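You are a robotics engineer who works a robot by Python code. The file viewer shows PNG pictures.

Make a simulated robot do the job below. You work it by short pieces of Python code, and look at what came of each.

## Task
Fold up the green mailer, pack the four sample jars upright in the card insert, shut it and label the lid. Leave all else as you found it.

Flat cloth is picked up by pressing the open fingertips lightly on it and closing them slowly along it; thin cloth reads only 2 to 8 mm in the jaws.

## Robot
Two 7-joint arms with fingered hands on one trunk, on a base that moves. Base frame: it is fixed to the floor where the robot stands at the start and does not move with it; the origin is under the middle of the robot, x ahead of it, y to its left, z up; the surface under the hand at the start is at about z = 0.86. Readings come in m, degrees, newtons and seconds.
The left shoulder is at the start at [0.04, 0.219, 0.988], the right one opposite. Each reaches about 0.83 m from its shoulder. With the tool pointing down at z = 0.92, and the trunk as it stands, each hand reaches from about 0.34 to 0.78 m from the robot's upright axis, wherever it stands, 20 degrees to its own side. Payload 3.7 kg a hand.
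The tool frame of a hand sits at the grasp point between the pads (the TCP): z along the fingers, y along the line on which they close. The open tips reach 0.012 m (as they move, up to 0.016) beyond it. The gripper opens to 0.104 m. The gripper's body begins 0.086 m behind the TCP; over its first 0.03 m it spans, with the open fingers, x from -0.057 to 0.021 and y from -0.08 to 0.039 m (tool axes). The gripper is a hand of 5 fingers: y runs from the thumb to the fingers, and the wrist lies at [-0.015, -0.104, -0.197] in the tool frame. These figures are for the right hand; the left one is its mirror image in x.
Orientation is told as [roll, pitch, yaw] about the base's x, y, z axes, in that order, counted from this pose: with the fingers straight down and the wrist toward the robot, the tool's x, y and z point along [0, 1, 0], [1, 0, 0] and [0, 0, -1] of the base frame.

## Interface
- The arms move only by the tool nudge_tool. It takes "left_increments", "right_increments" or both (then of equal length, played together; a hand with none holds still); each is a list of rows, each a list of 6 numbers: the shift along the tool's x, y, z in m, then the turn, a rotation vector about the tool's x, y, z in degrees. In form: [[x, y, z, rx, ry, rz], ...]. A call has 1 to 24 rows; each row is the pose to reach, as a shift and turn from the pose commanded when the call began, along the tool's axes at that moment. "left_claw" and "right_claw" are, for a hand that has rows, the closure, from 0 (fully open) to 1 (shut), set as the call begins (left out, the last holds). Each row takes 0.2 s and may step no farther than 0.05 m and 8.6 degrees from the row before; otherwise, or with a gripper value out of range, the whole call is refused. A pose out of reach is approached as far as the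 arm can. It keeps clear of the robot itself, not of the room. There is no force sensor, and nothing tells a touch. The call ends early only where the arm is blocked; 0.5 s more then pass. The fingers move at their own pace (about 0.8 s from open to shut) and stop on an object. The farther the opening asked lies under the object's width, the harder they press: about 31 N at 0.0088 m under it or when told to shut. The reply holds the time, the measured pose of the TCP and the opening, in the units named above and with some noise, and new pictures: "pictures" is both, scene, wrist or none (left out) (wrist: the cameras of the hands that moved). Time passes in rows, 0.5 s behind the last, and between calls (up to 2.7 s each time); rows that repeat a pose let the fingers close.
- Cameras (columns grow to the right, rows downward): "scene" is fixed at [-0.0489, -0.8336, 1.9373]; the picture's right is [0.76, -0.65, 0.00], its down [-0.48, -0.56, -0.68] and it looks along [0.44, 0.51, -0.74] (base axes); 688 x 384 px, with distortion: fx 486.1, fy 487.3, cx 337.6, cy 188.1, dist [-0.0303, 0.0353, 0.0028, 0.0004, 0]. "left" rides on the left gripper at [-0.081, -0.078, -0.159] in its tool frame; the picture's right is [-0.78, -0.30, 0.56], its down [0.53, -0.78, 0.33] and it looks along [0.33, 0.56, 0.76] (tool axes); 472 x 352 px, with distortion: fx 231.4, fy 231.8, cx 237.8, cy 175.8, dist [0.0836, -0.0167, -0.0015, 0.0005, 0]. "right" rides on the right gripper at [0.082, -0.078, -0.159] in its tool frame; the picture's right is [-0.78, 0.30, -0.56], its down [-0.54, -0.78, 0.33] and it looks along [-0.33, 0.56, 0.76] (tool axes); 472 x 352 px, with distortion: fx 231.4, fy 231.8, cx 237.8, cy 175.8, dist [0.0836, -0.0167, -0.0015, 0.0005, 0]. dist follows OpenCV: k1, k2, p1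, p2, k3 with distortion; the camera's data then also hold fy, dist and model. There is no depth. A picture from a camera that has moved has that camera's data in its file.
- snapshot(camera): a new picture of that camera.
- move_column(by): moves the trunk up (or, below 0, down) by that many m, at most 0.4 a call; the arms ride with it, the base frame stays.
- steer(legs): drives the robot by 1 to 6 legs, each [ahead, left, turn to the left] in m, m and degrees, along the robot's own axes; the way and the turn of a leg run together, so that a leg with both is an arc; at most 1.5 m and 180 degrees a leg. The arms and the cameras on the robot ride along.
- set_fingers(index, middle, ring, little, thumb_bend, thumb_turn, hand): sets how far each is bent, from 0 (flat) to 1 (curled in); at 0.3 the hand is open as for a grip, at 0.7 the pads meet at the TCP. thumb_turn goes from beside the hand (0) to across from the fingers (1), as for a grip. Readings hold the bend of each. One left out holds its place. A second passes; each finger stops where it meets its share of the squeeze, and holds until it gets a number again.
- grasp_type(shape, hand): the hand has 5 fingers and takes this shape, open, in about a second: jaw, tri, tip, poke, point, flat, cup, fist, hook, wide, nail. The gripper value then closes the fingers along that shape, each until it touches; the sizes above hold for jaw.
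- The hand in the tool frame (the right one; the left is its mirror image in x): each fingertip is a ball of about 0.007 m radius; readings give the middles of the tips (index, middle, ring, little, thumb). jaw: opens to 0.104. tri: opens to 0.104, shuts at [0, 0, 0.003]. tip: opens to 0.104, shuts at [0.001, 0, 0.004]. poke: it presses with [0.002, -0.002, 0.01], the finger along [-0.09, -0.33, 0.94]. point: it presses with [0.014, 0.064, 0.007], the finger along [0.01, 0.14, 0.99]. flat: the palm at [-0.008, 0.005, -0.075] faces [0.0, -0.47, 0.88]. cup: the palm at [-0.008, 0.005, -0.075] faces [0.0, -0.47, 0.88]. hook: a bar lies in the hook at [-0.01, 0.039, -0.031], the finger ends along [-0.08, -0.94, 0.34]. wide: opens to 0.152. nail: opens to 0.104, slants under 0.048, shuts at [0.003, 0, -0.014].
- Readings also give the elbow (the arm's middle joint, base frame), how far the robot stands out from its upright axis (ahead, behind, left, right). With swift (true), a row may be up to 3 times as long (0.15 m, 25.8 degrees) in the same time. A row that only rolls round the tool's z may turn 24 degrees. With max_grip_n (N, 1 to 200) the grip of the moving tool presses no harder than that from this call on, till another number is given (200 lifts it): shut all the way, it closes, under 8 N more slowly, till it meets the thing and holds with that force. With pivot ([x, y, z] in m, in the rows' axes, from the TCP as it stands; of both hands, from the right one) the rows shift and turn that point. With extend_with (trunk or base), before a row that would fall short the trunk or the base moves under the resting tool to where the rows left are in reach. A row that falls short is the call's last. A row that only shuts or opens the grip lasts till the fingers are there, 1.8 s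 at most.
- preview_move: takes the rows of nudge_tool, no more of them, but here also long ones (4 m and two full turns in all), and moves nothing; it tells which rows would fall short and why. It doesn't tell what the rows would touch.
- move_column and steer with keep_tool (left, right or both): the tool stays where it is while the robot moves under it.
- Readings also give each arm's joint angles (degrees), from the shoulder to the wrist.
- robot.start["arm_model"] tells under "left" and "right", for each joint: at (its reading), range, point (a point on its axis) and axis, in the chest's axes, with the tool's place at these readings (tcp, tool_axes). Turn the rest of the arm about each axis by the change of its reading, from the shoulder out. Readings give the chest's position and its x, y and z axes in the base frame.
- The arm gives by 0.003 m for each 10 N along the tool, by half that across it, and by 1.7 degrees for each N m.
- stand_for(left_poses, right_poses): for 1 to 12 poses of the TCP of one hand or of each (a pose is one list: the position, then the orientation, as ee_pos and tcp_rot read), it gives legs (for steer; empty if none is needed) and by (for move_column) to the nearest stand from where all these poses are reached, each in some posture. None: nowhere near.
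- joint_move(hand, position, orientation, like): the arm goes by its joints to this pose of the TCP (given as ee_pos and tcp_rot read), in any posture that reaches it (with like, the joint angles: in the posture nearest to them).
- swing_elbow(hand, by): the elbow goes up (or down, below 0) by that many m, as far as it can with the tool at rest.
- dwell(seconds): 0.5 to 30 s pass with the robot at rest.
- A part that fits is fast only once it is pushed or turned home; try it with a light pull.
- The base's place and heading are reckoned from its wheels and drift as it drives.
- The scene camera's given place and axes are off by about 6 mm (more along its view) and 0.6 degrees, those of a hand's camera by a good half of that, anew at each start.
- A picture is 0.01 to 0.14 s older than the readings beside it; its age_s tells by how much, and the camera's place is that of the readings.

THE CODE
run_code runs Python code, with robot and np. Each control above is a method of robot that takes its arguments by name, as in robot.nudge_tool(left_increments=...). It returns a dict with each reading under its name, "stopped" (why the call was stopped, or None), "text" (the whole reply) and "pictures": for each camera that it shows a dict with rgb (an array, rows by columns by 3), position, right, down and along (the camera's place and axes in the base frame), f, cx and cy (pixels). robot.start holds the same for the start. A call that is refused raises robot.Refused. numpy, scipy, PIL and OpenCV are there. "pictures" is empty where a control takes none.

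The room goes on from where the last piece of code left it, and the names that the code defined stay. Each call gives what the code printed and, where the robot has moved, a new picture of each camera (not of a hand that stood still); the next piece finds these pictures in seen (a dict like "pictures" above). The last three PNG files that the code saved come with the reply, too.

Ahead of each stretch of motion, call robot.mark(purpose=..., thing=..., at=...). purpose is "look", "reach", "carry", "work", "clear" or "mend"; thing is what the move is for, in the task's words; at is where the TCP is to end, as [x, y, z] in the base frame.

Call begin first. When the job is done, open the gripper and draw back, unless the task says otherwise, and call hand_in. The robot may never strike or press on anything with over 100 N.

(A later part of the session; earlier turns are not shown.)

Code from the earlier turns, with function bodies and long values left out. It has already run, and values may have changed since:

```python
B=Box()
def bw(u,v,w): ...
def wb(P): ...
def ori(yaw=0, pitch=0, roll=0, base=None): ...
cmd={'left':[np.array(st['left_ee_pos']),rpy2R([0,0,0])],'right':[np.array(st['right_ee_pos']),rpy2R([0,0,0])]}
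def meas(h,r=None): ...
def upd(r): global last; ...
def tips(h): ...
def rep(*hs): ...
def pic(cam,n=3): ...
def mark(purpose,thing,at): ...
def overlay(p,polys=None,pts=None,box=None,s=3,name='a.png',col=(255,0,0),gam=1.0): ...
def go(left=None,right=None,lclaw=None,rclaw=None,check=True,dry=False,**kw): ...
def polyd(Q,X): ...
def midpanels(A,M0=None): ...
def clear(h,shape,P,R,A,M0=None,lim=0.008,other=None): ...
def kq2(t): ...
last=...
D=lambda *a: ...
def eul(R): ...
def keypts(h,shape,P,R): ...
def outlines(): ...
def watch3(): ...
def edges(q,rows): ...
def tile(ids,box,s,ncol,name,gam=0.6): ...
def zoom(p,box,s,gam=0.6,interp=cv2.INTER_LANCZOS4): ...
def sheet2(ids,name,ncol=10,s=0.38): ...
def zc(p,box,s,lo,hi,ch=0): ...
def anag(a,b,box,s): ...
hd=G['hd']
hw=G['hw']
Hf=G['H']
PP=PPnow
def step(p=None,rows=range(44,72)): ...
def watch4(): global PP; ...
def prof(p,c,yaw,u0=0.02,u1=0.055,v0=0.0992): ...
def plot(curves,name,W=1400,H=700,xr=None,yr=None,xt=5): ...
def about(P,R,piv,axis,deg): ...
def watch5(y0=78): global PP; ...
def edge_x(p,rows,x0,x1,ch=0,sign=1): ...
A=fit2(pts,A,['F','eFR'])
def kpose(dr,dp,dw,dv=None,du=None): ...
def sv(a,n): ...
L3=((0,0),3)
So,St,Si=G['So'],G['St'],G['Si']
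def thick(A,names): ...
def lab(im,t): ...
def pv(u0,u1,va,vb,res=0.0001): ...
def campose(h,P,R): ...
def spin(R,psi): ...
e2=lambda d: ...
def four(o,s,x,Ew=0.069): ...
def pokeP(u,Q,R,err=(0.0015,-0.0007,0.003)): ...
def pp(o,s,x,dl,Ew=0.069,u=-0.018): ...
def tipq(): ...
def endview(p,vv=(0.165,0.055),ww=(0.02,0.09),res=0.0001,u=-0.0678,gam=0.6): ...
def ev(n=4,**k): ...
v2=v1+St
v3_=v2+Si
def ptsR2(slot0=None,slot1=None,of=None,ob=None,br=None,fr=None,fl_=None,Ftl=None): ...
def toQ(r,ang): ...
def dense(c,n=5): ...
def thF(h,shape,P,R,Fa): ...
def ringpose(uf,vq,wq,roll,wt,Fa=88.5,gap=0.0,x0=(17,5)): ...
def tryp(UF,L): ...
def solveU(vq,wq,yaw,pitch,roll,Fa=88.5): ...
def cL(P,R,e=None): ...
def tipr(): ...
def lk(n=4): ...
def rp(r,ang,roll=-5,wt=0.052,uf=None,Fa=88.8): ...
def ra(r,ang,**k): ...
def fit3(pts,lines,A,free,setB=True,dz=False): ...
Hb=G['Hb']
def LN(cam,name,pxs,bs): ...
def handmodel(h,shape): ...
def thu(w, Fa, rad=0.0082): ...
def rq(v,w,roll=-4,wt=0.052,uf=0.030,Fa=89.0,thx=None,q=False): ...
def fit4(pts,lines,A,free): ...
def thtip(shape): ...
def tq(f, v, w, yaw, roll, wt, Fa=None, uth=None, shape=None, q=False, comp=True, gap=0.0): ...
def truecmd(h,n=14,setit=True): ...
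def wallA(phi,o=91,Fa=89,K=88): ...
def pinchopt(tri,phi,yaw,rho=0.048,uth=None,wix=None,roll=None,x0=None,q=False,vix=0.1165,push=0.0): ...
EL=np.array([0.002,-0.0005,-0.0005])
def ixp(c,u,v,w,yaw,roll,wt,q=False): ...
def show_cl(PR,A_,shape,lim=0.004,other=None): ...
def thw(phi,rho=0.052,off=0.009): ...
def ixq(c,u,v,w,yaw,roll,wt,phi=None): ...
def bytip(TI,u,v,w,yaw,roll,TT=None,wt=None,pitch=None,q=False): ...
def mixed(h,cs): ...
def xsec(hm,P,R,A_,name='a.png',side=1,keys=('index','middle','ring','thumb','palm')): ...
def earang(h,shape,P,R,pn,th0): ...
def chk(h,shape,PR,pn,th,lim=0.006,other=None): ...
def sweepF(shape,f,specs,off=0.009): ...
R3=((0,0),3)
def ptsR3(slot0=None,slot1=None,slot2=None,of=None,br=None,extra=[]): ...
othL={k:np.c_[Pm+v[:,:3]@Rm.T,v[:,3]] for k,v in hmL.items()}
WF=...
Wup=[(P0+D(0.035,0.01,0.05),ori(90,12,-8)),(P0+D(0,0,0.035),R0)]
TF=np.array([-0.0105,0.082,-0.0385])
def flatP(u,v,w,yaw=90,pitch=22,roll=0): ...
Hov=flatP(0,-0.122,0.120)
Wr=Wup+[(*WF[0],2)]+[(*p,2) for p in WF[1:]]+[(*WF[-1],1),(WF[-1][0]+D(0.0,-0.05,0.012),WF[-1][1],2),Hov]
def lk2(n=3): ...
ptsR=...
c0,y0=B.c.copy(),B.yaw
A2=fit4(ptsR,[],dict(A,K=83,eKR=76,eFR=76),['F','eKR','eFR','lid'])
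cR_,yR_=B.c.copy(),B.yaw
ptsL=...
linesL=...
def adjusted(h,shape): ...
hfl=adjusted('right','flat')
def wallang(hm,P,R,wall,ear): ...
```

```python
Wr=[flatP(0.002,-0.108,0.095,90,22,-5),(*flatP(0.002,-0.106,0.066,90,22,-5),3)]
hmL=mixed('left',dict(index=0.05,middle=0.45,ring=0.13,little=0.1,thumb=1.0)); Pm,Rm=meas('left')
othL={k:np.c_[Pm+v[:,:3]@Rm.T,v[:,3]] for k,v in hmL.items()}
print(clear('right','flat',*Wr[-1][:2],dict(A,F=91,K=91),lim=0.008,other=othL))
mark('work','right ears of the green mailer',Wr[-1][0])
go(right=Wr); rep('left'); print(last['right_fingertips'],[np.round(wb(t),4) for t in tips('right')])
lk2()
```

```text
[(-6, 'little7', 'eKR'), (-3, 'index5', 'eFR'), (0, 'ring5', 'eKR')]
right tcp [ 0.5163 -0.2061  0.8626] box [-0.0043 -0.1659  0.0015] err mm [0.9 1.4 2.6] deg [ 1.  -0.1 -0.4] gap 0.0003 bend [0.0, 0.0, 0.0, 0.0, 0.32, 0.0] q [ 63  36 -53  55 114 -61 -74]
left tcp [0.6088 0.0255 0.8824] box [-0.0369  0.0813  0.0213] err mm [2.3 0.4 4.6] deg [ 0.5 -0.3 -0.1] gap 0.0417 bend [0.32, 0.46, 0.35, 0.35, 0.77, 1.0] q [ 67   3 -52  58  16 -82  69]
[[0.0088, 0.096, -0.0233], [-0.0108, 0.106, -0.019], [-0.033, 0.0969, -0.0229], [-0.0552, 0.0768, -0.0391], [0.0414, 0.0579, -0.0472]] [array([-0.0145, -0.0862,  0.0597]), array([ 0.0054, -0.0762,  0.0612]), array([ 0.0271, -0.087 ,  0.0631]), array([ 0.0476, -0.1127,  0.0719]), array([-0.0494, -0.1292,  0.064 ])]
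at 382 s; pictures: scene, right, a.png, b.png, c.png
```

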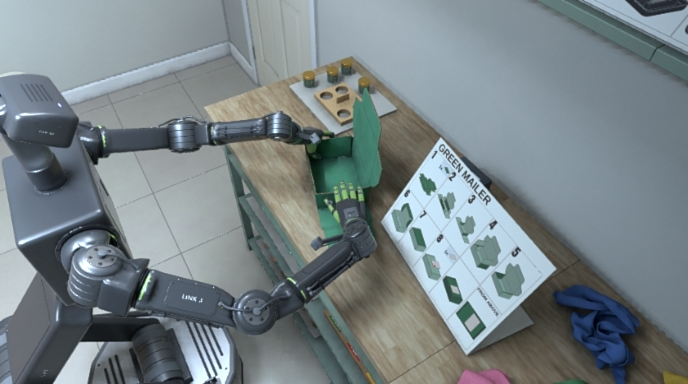

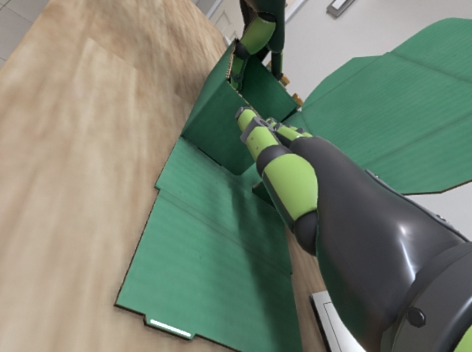

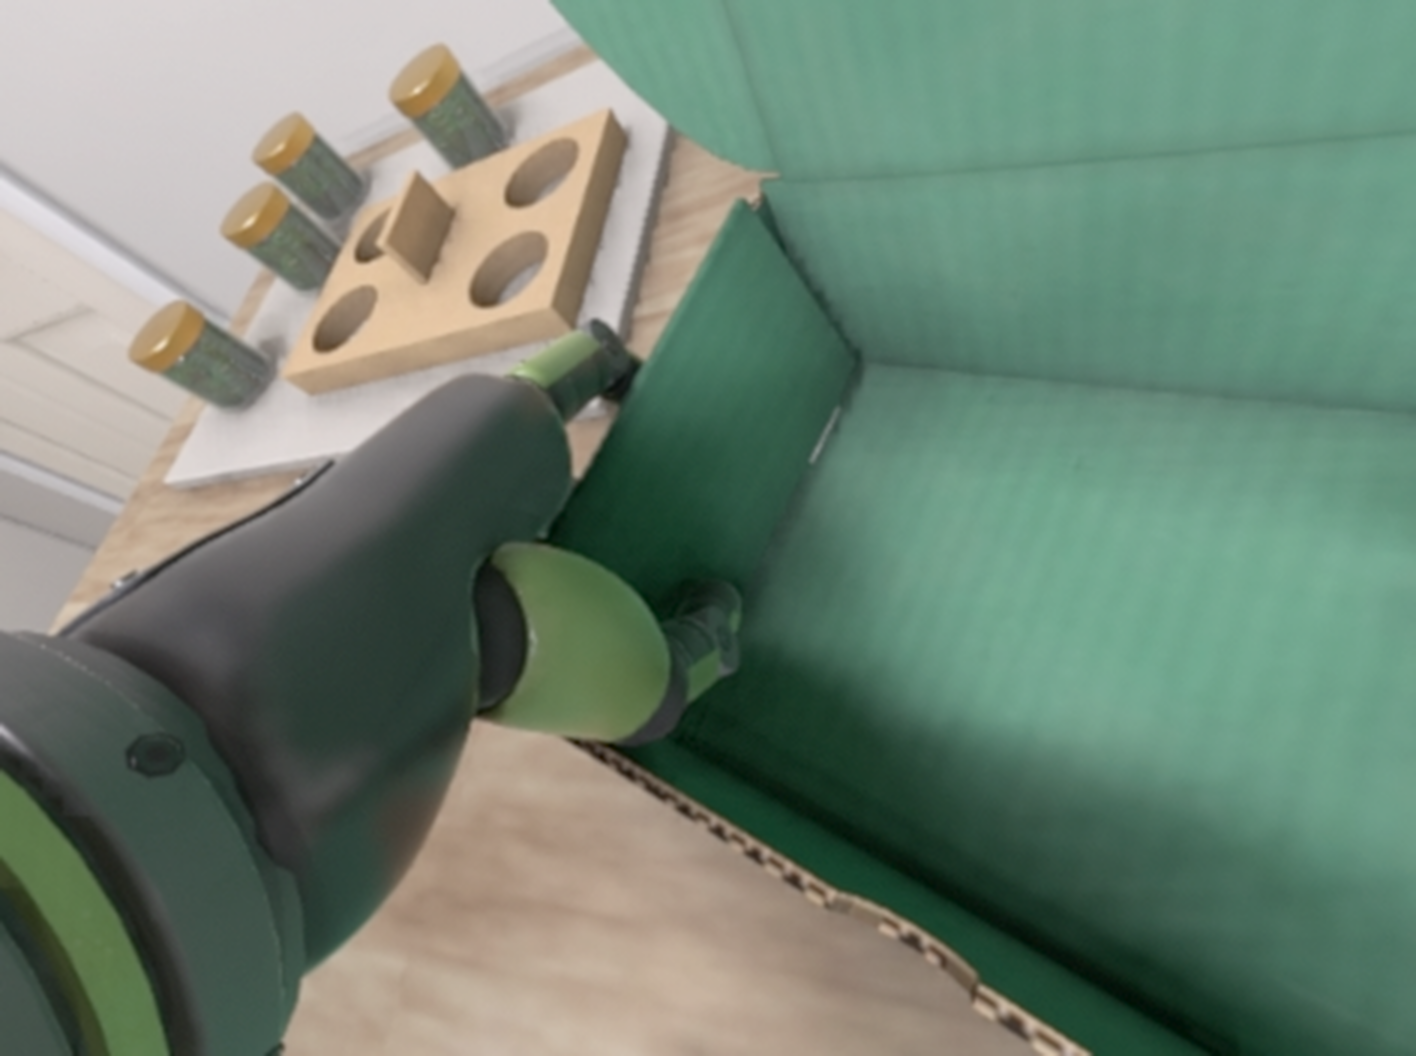

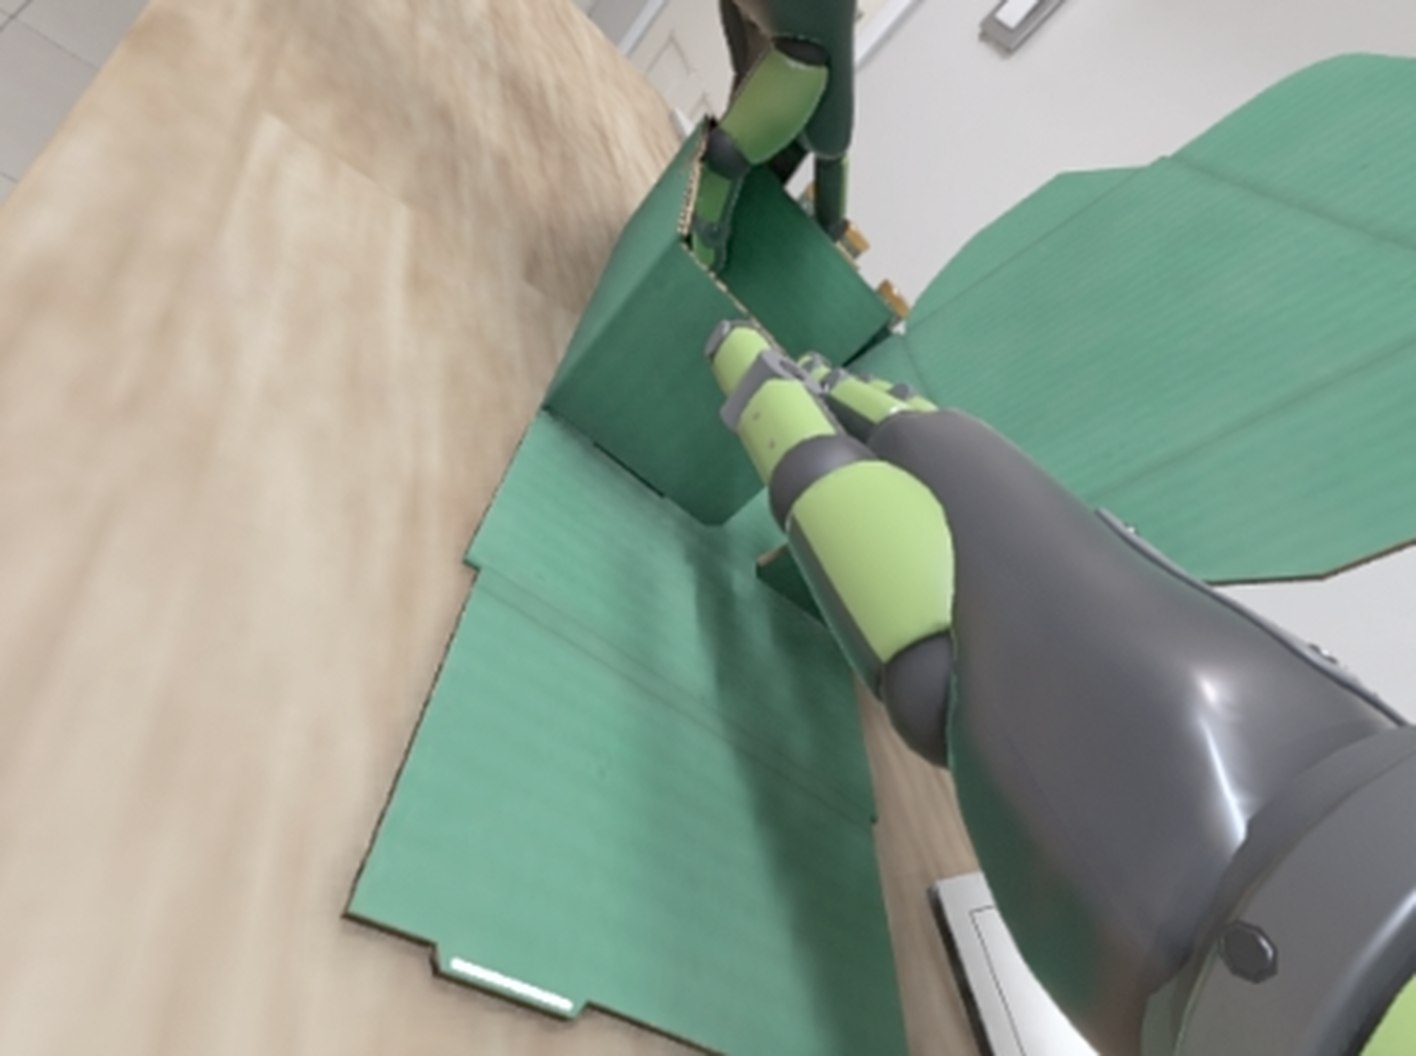

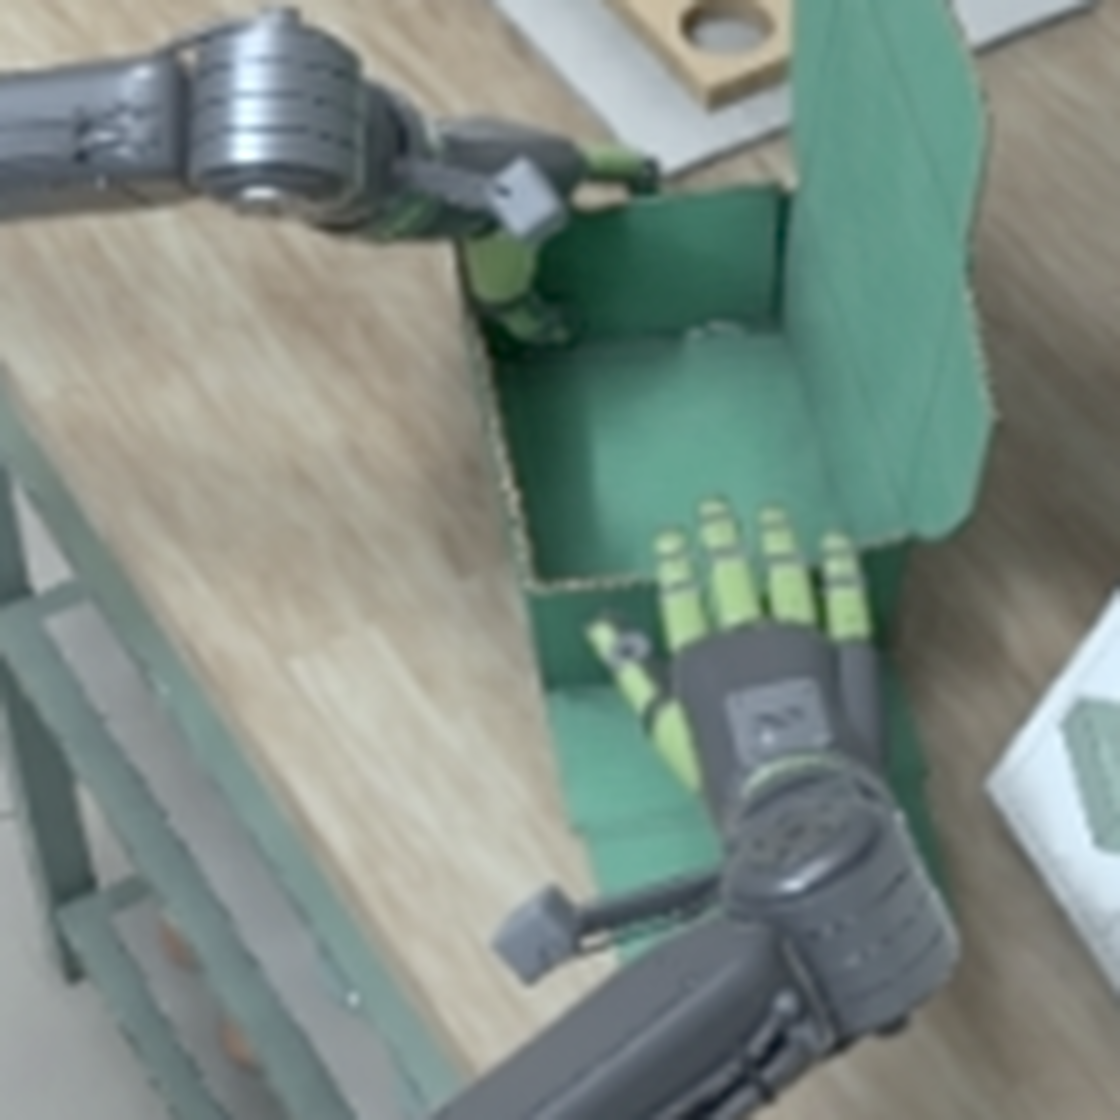

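```python
Pl,Rl=cmd['left']
PRf=flatP(0.003,-0.104,0.0615,90,22,-2)
mark('work','right ears of the green mailer',PRf[0])
go(right=[(*PRf,2),(*PRf,2)],left=[(Pl,Rl,1),(Pl+D(0,-0.004,0.004),Rl,2),(Pl+D(0,-0.004,0.004),Rl,1)])
print(last['left_fingertips'],[np.round(wb(t),4) for t in tips('left')]); print([np.round(wb(t),4) for t in tips('right')])
lk2()
```

```text
left tcp [0.6065 0.0224 0.8825] box [-0.0374  0.0775  0.0214] err mm [1.8 0.6 0.7] deg [0.1 0.  0.3] gap 0.0413 bend [0.33, 0.47, 0.36, 0.35, 0.76, 1.0] q [ 68   2 -51  57  16 -83  70]
right tcp [ 0.5156 -0.203   0.8598] box [-0.0064 -0.1635 -0.0013] err mm [-0.2  1.9  3.9] deg [ 1.1 -0.8  0.4] gap 0.0961 bend [0.0, 0.0, 0.0, 0.04, 0.32, 0.0] q [ 64  33 -53  50 116 -65 -76]
[[-0.0165, 0.0603, -0.0132], [0.0204, 0.0301, 0.0129], [0.0289, 0.0518, -0.0002], [0.0416, 0.0522, -0.0169], [-0.0044, 0.0069, -0.004]] [array([0.0134, 0.1119, 0.0392]), array([-0.0301,  0.1124,  0.0066]), array([-0.0234,  0.1351,  0.019 ]), array([-0.0347,  0.1452,  0.0336]), array([-0.0301,  0.0799,  0.0263])]
[array([-0.0205, -0.0852,  0.0601]), array([ 0.0023, -0.0736,  0.0582]), array([ 0.0244, -0.0837,  0.0593]), array([ 0.0462, -0.1111,  0.0628]), array([-0.0505, -0.1285,  0.0628])]
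at 383 s; pictures: scene, right, a.png, b.png, c.png
```

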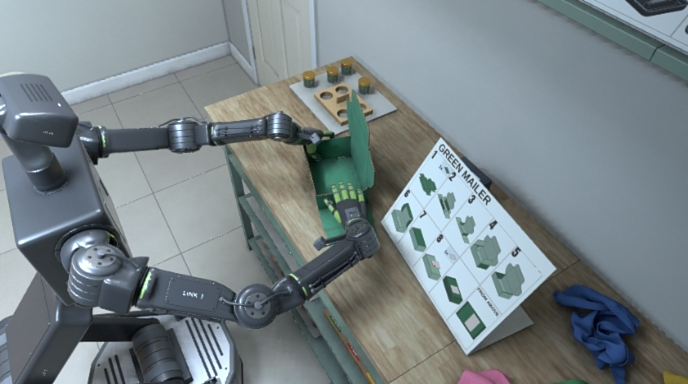

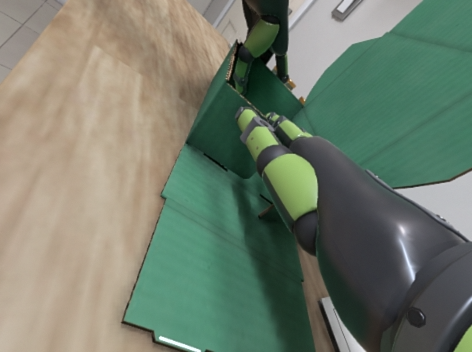

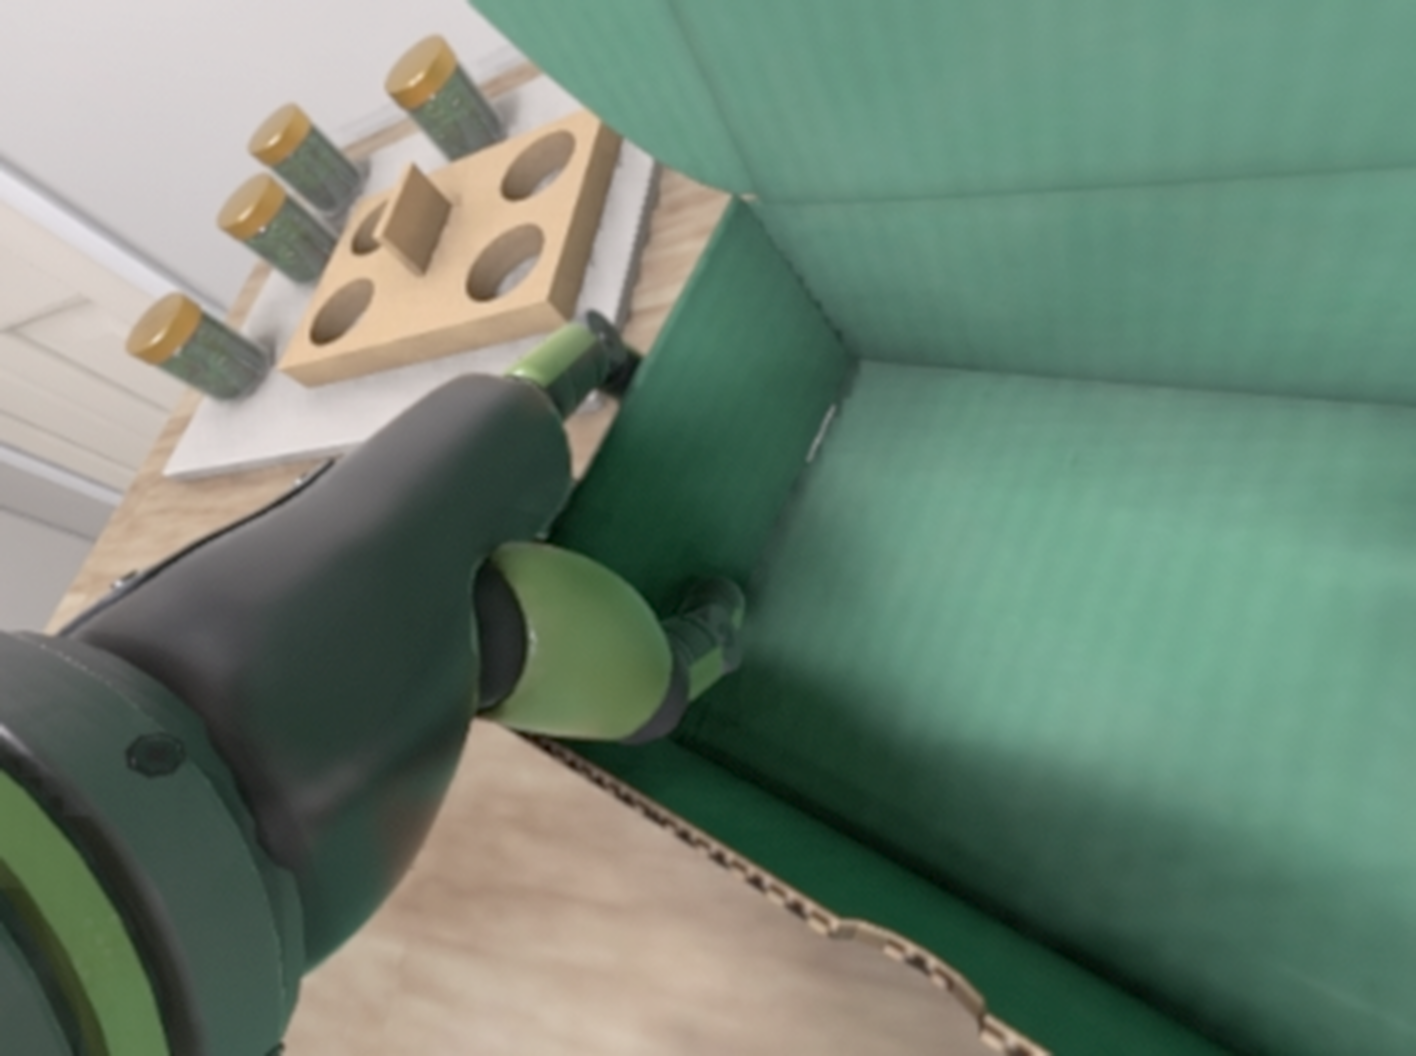

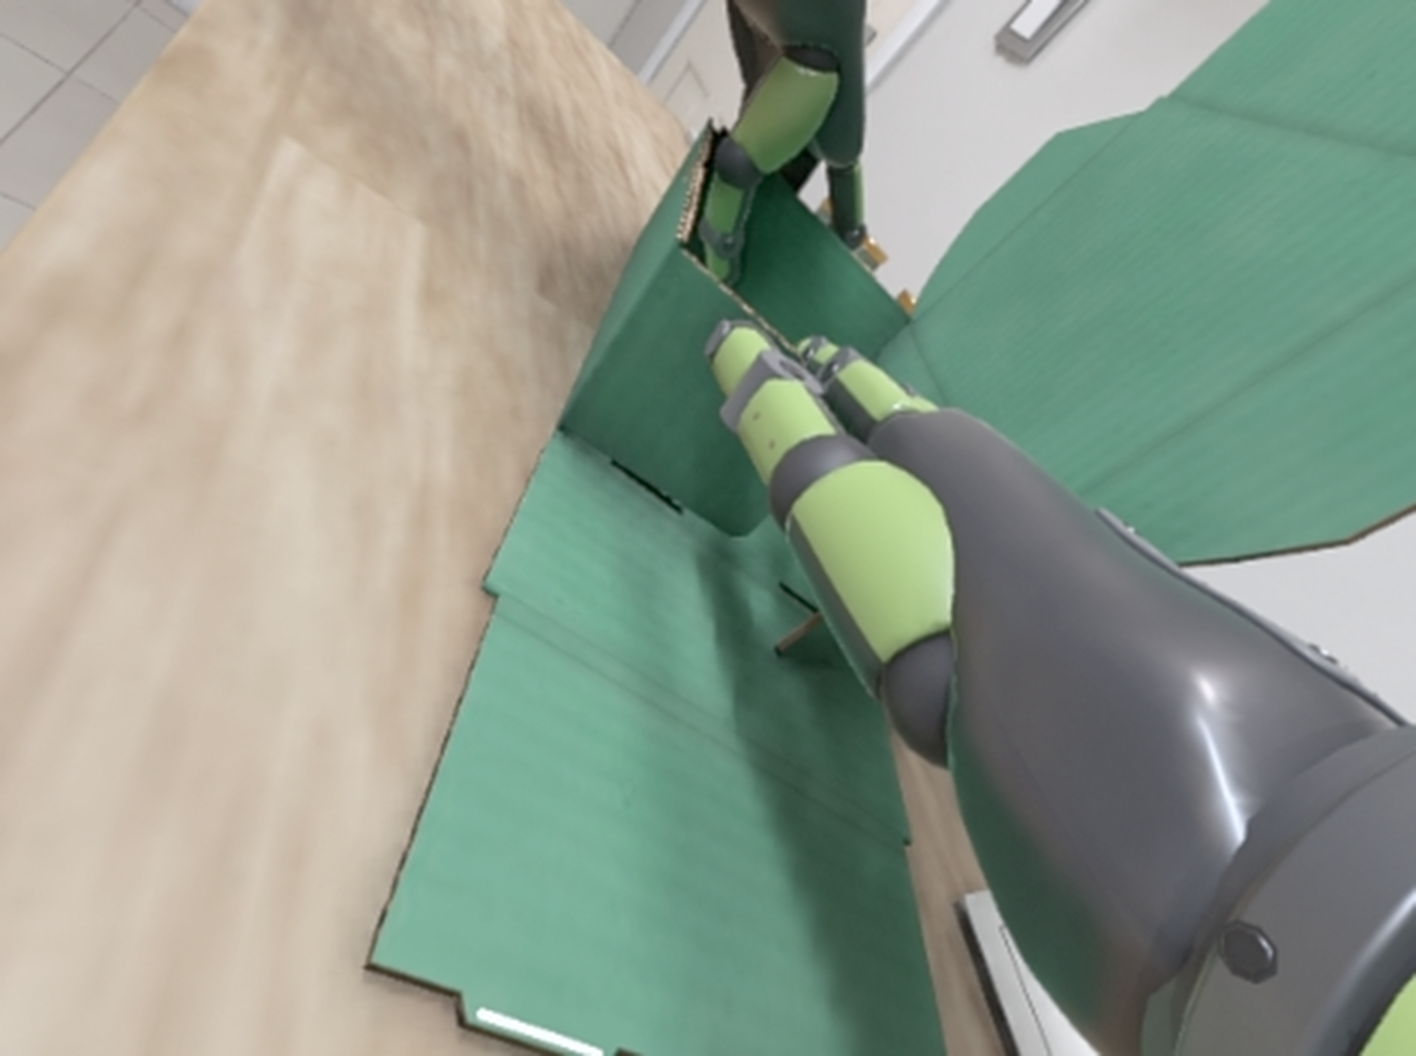

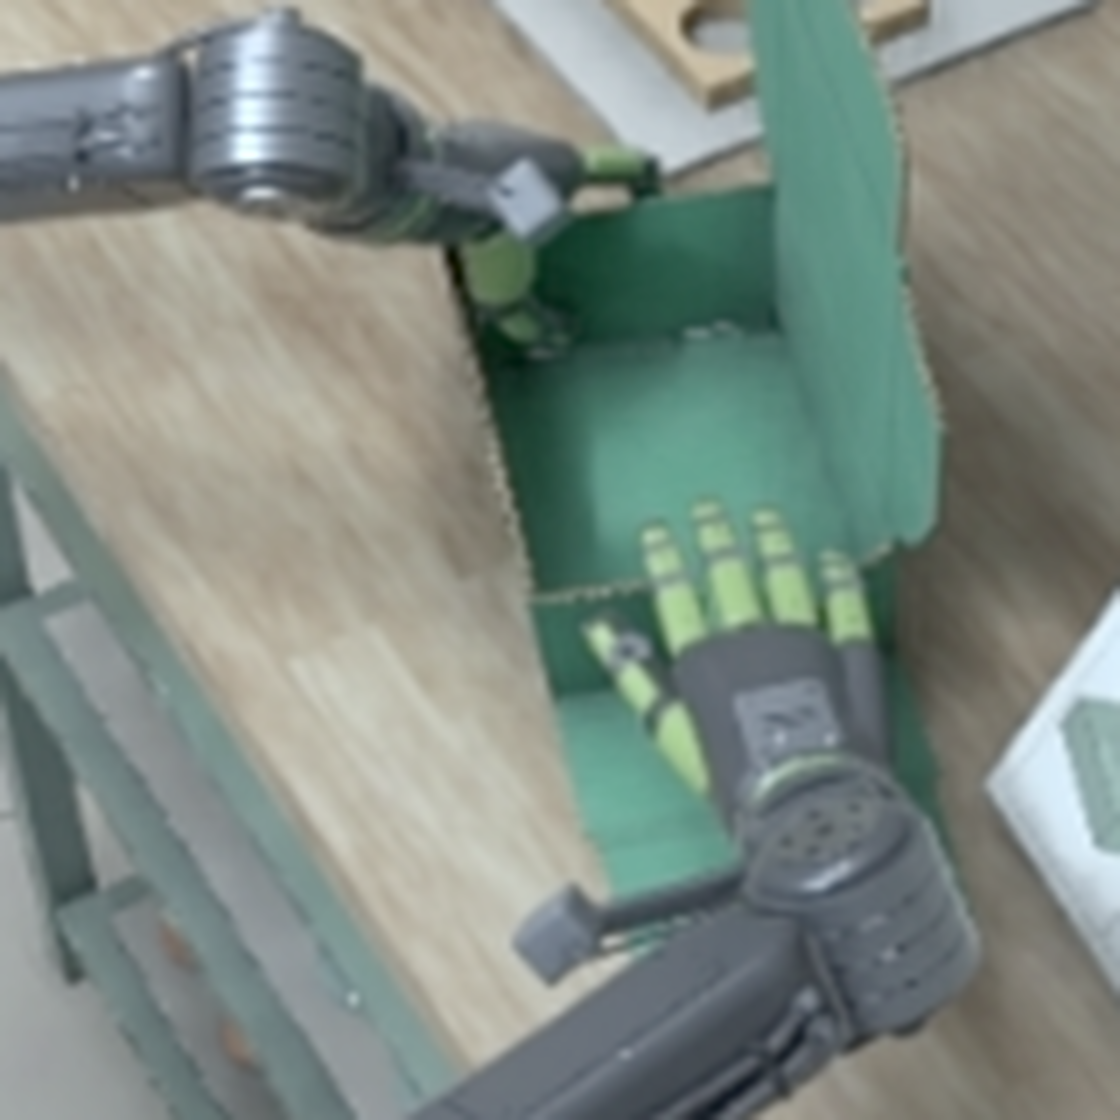

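```python
ptsL=[('left','iL',0.0652,v3_,-0.003,(853,360),L3),('left','iL',0.0678,v2,-0.003,(734,197),L3),('left','iL',0.023,v3_,-0.003,(800,464),L3),
      ('left','lid',hd+Hb,0.0965,0,(762,203),L3),('left','F',-hd-Hf,0.011,-0.0015,(835,928),L3),('left','F',-hd-Hf,-0.011,-0.0015,(986,1022),L3)]
linesL=[LN('left','Kbot',[(890,363),(1400,403)],L3),LN('left','Ktop',[(900,200),(1400,168)],L3),LN('left','Ftop',[(570,757),(800,908)],L3),LN('left','Fbot_in',[(700,750),(1215,1040)],L3),LN('left','flapL',[(672,10),(735,145)],L3),
       ('left','iL',(-0.06,v2,-0.003),(0.06,v2,-0.003),[(570,487),(678,290)],L3)]
A3=fit4(ptsL,linesL,dict(A,K=90,sL=70),['F','K','oL','iL']); cL_,yL_=B.c.copy(),B.yaw
print([np.round(wb(t),4) for t in tips('left')],eul(meas('left')[1]))
A.update(F=90,K=90.5)
othR={k:np.c_[meas('right')[0]+v[:,:3]@meas('right')[1].T,v[:,3]] for k,v in handmodel('right','flat').items()}
TT=np.array([0,-0.008,0.003])
Wa=[(*bytip(TT,-0.026,0.078,0.023,52,-10,pitch=3,q=True),2),(*bytip(TT,-0.012,0.081,0.020,65,-12,pitch=4,q=True),4)]
for PR in Wa: print(keypts('left',1.0,PR[0]+D(*EL),PR[1])); show_cl(PR,dict(wallA(72),F=90),1.0,lim=0.008,other=othR)
go(left=Wa,dry=True);
```

```text
d [-1.7 -3.2] 0.53 dz 3.6 {'F': 83.1, 'K': 91.7, 'oL': 84.8, 'iL': 98.7} res [1.3 1.  0.3 0.6 0.4 1.2] [-0.5  0.4 -0.4 -0.4 -0.1 -1.   0.4 -0.1  0.2  0.  -0.4 -0.7] B [ 0.5995 -0.0667  0.8647] -28.77
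[array([0.0145, 0.1153, 0.0392]), array([-0.029 ,  0.1163,  0.0066]), array([-0.0221,  0.1389,  0.019 ]), array([-0.0333,  0.1491,  0.0336]), array([-0.0294,  0.0838,  0.0263])] [47.   2.1 -8.9]
{'th': [-0.0249, 0.0786, 0.0201], 'ix': [-0.0121, 0.0851, 0.0208], 'mid': [-0.0251, 0.0955, 0.0174], 'rpip': [-0.0293, 0.1281, 0.0534], 'rdip': [-0.0352, 0.115, 0.0332]}
    [(-10, 'index4', 'oL'), (-9, 'index3', 'sL'), (-9, 'middle7', 'oL'), (-9, 'middle8', 'eFL'), (-8, 'index11', 'iL'), (-7, 'index5', 'eFL'), (-7, 'ring11', 'eFL'), (-7, 'ring11', 'oL'), (-3, 'thumb15', 'iL'), (-1, 'index5', 'eKL'), (0, 'little11', 'oL'), (2, 'middle11', 'iL'), (2, 'middle3', 'sL'), (4, 'little11', 'eFL')]
{'th': [-0.0109, 0.0818, 0.0171], 'ix': [0.0001, 0.091, 0.0183], 'mid': [-0.0148, 0.0982, 0.0143], 'rpip': [-0.0276, 0.1291, 0.0499], 'rdip': [-0.0296, 0.115, 0.0295]}
    [(-9, 'index6', 'oL'), (-9, 'middle8', 'oL'), (-9, 'middle9', 'eFL'), (-8, 'ring10', 'oL'), (-8, 'ring11', 'eFL'), (-7, 'index7', 'eKL'), (-7, 'thumb15', 'iL'), (-5, 'index7', 'eFL'), (-4, 'little11', 'oL'), (-2, 'index11', 'iL'), (-2, 'index3', 'sL'), (0, 'little11', 'eFL'), (6, 'middle11', 'iL'), (6, 'middle3', 'sL'), (7, 'middle11', 'base'), (7, 'ring11', 'base')]
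6 rows every row is in reach
left fingertips at the last pose, as now bent (base frame): [[0.689, 0.04, 0.907], [0.648, 0.048, 0.87], [0.659, 0.069, 0.882], [0.648, 0.082, 0.897], [0.64, 0.018, 0.891]]
at 383 s; pictures: scene
```

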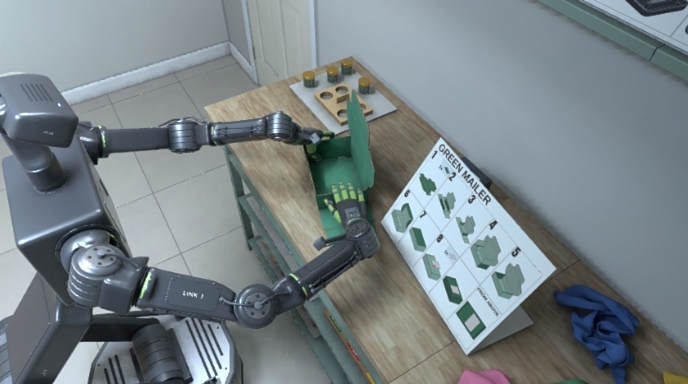

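```python
import inspect
print(A); print(B); print(Wa)
lk2(1)
```

```text
{'F': 90, 'K': 90.5, 'eFL': 89, 'eFR': 88, 'eKL': 89, 'eKR': 77, 'oL': 88, 'sL': 68, 'iL': 93, 'oR': 0, 'sR': 0, 'iR': 0, 'lid': -1, 'fL': -12, 'fR': 0, 'tuck': 0}
<Box object at 0x7fa8924fd160>
[(array([0.61969201, 0.01920289, 0.88796906]), array([[-0.38014102,  0.91764299,  0.11586264],
       [ 0.90852722,  0.39394453, -0.13923361],
       [-0.1734102 ,  0.05233596, -0.98345811]]), 2), (array([0.63231782, 0.01662537, 0.88508535]), array([[-0.56646757,  0.80464619,  0.17792977],
       [ 0.79755724,  0.58964273, -0.12737305],
       [-0.20740523,  0.06975647, -0.97576488]]), 4)]
at 383 s; pictures: a.png, b.png, c.png
```

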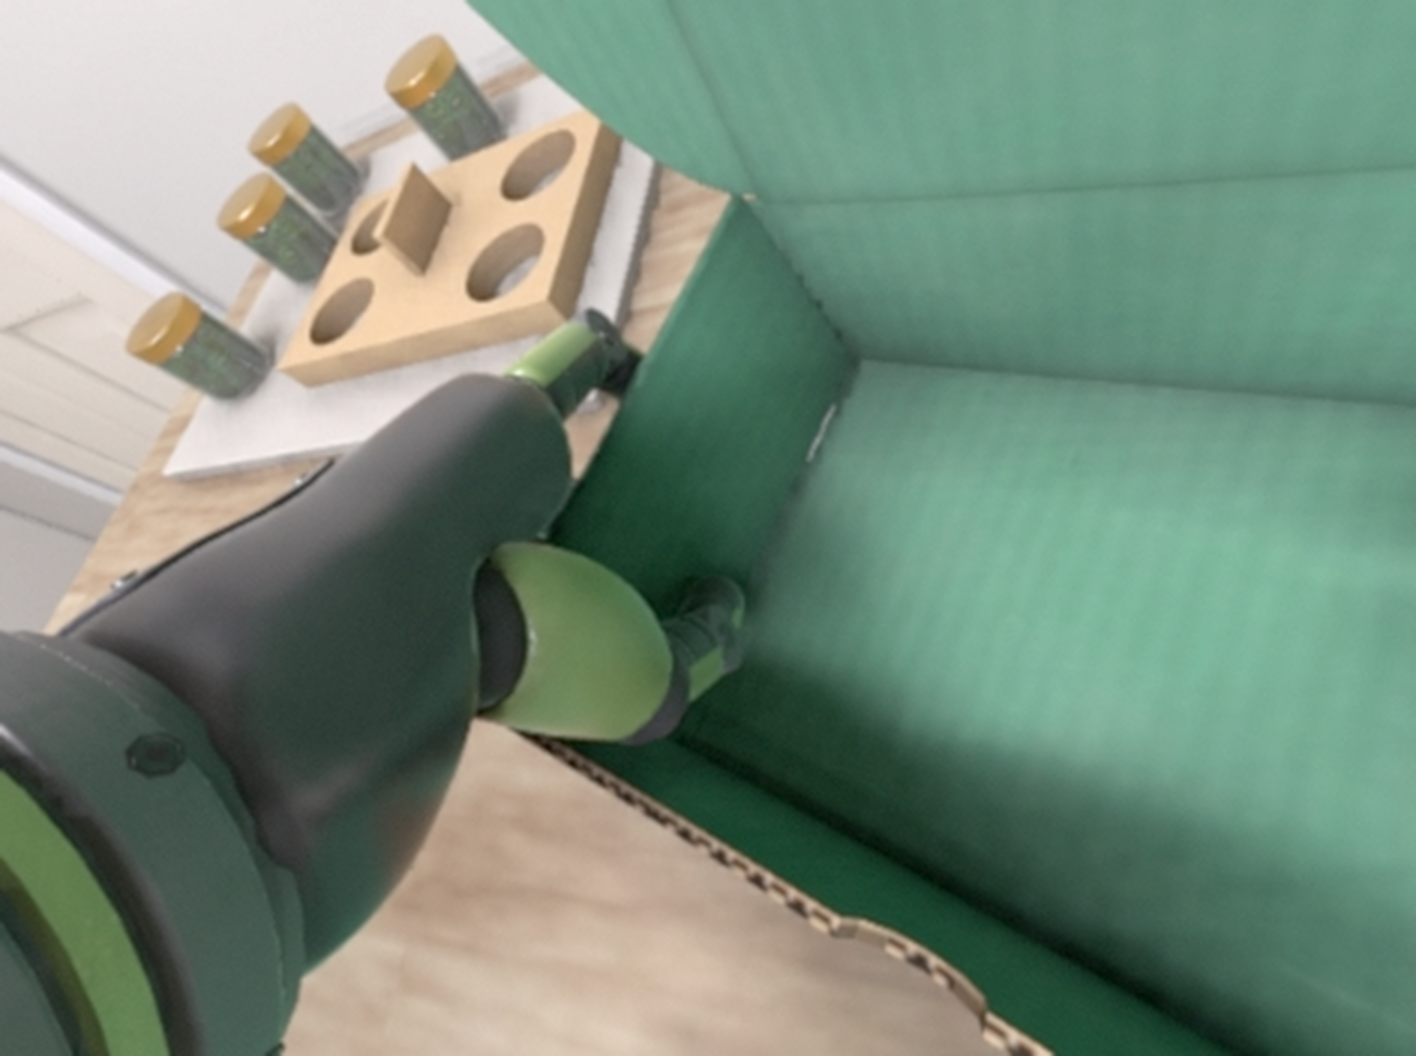

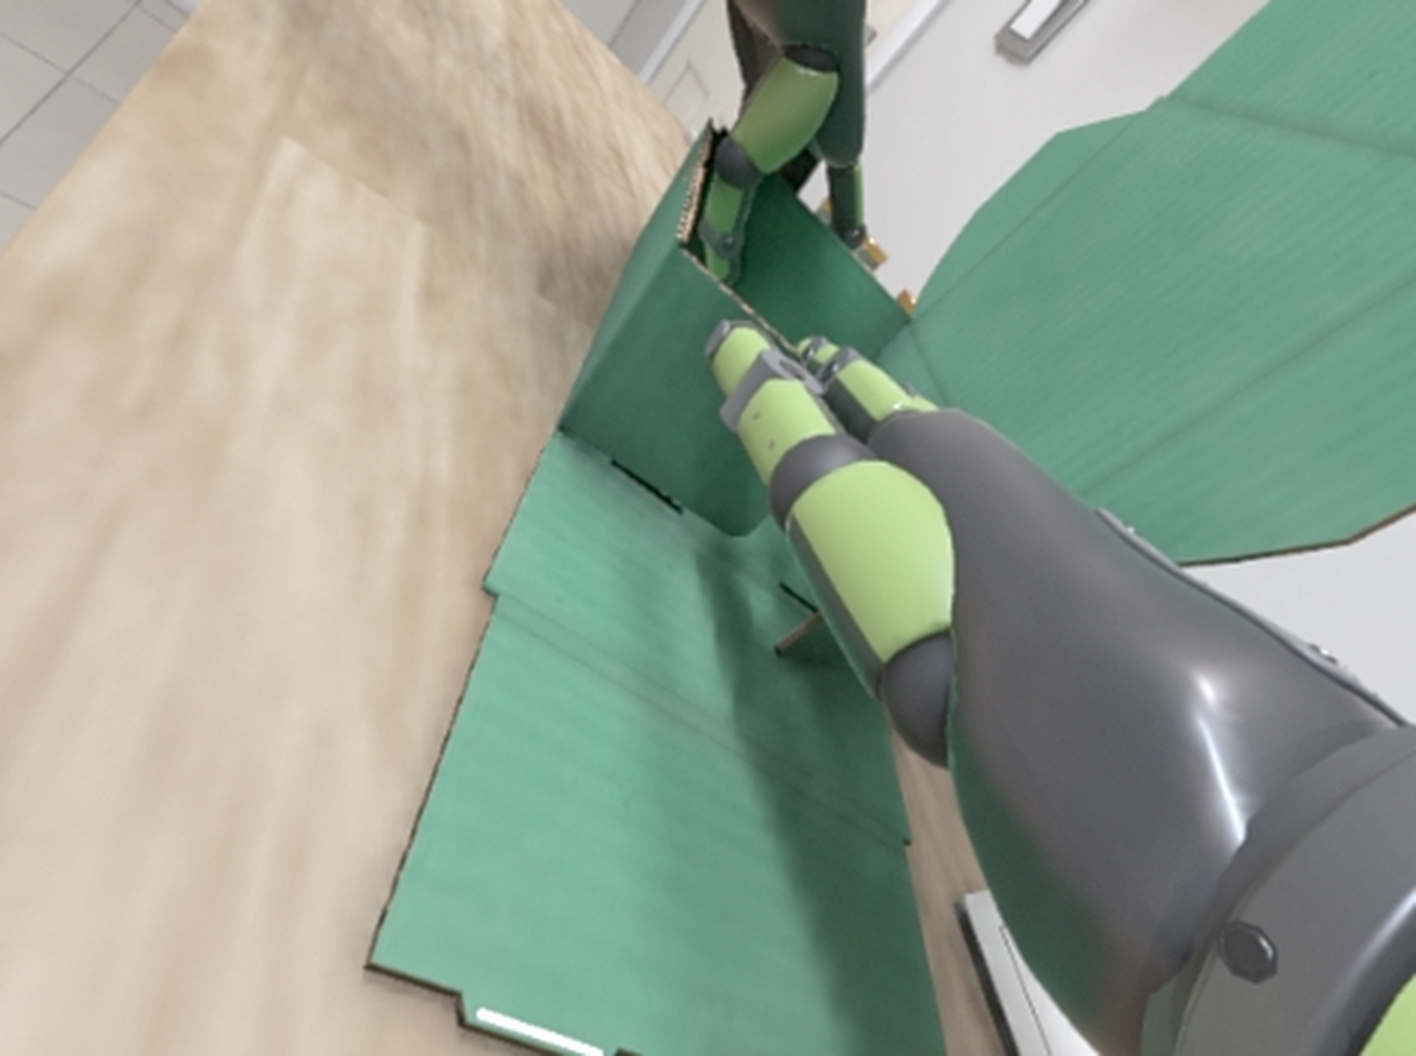

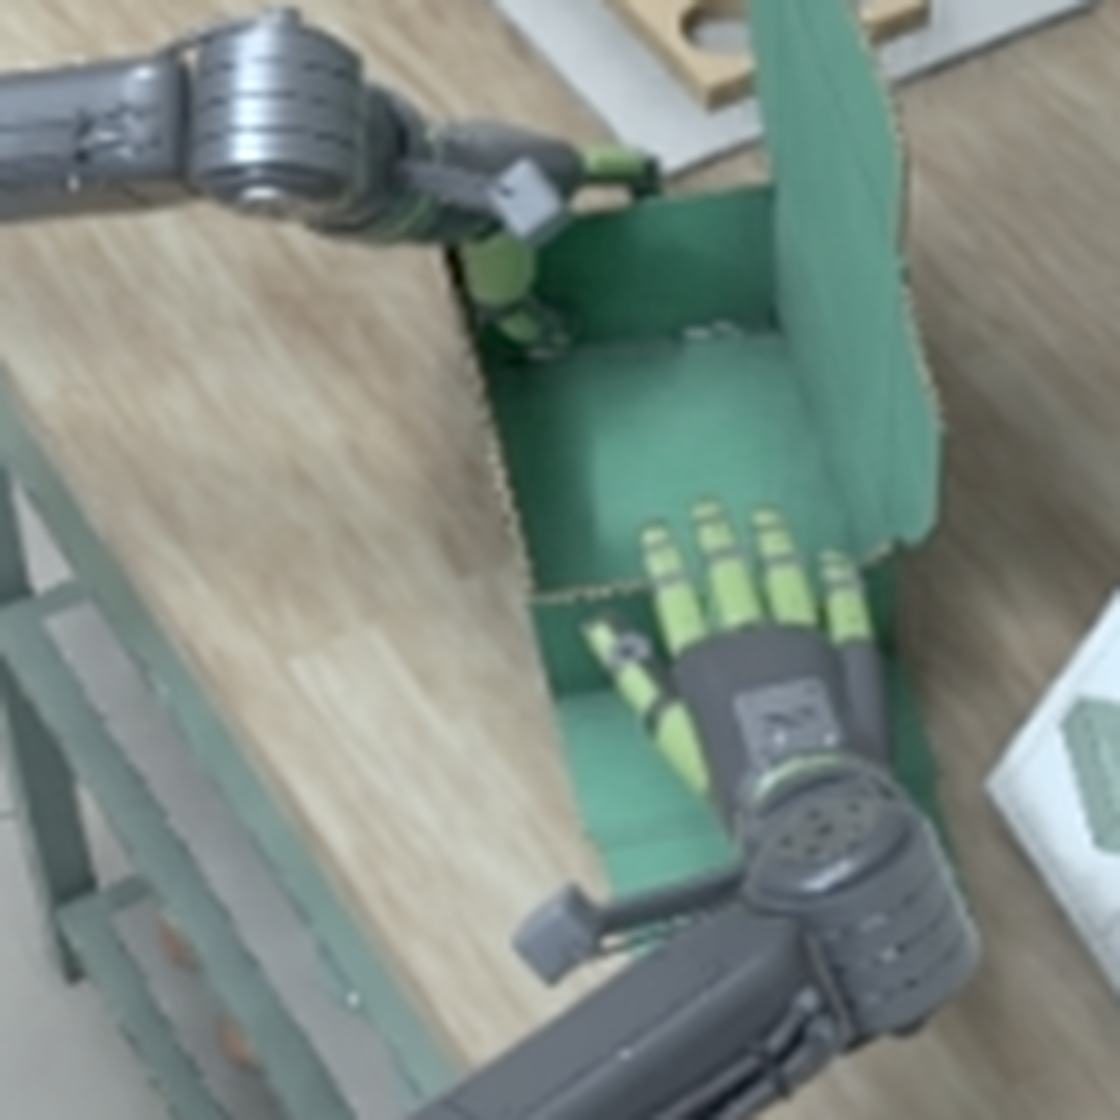

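```python
rep('left','right')
print({k:v for k,v in last.items() if 'bend' in k or 'finger' in k})
for P,R,n in Wa:
    print(np.round(wb(P),4),eul(R) if 0 else '',keypts('left',1.0,P+D(*EL),R))
    print(clear('left',1.0,P+D(*EL),R,wallA(76,89,89,90),lim=0.004))
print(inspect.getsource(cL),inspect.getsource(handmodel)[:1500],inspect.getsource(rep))
```

```text
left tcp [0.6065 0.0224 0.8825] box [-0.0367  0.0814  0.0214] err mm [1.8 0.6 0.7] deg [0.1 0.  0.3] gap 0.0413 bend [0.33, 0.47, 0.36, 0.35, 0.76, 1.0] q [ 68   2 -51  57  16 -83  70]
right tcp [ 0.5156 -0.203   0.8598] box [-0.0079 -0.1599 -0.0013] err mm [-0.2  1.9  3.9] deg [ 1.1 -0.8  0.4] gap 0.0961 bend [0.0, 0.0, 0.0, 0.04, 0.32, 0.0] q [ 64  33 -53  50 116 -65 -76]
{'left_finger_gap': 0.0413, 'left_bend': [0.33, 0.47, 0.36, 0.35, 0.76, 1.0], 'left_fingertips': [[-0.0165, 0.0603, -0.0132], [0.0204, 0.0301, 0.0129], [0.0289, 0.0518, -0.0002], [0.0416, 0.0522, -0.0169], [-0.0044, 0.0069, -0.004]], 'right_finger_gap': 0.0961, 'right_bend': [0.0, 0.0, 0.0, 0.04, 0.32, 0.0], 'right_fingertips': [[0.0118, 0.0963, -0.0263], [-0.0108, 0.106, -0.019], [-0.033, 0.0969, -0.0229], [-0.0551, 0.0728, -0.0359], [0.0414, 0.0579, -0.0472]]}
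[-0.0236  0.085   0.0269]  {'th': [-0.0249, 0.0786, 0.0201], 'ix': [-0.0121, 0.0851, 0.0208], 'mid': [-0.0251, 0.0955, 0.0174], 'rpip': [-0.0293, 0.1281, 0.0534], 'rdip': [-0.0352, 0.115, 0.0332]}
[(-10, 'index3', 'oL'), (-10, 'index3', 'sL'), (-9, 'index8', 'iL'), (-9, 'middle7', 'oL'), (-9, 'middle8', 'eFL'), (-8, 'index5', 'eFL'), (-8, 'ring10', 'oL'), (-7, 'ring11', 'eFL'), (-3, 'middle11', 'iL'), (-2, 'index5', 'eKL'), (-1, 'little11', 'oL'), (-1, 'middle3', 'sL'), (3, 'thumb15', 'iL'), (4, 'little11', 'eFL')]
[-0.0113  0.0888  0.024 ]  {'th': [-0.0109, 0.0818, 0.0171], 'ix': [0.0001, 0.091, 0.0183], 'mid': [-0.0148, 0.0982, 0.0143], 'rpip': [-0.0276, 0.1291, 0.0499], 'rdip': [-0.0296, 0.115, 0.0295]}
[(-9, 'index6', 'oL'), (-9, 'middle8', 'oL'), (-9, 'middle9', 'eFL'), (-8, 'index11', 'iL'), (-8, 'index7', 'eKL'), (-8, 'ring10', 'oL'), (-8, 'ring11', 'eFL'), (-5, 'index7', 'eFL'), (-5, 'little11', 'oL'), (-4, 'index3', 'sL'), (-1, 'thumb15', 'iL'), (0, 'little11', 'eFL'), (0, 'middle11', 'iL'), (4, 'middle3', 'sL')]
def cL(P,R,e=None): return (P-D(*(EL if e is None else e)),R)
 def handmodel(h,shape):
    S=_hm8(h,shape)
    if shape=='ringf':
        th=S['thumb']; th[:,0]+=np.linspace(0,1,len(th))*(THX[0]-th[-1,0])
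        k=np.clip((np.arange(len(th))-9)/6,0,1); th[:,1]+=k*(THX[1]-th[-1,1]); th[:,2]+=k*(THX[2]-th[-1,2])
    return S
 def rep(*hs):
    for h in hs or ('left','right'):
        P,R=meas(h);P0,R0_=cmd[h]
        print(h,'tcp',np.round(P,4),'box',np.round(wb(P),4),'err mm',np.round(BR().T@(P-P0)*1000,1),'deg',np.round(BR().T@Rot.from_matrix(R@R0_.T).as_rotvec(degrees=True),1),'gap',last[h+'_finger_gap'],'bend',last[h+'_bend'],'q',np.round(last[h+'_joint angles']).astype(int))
at 383 s; pictures: none, as the robot has not moved
```

```python
Wa2=[(Wa[0][0]+D(0,0.001,0.002),Wa[0][1],2),(Wa[1][0]+D(0,0.003,0.003),Wa[1][1],4)]
mark('work','left inner wall of the mailer',Wa2[-1][0])
go(left=Wa2,lclaw=1.0,max_grip_n=200)
print([np.round(wb(t),4).tolist() for t in tips('left')] if 1 else '')
lk2(2)
```

```text
left tcp [0.6356 0.0169 0.8864] box [-0.0085  0.0906  0.0253] err mm [ 2.7 -1.2 -1.7] deg [ 0.5 -0.2 -0.5] gap 0.0066 bend [0.59, 0.59, 0.69, 0.7, 0.71, 1.0] q [ 75  -6 -59  38  15 -81  88]
[[0.0065, 0.1073, 0.0246], [-0.0148, 0.1099, 0.0132], [-0.0285, 0.1112, 0.0193], [-0.0436, 0.1169, 0.0288], [-0.0033, 0.0903, 0.0275]]
at 385 s; pictures: scene, right, left, a.png, b.png, c.png
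```

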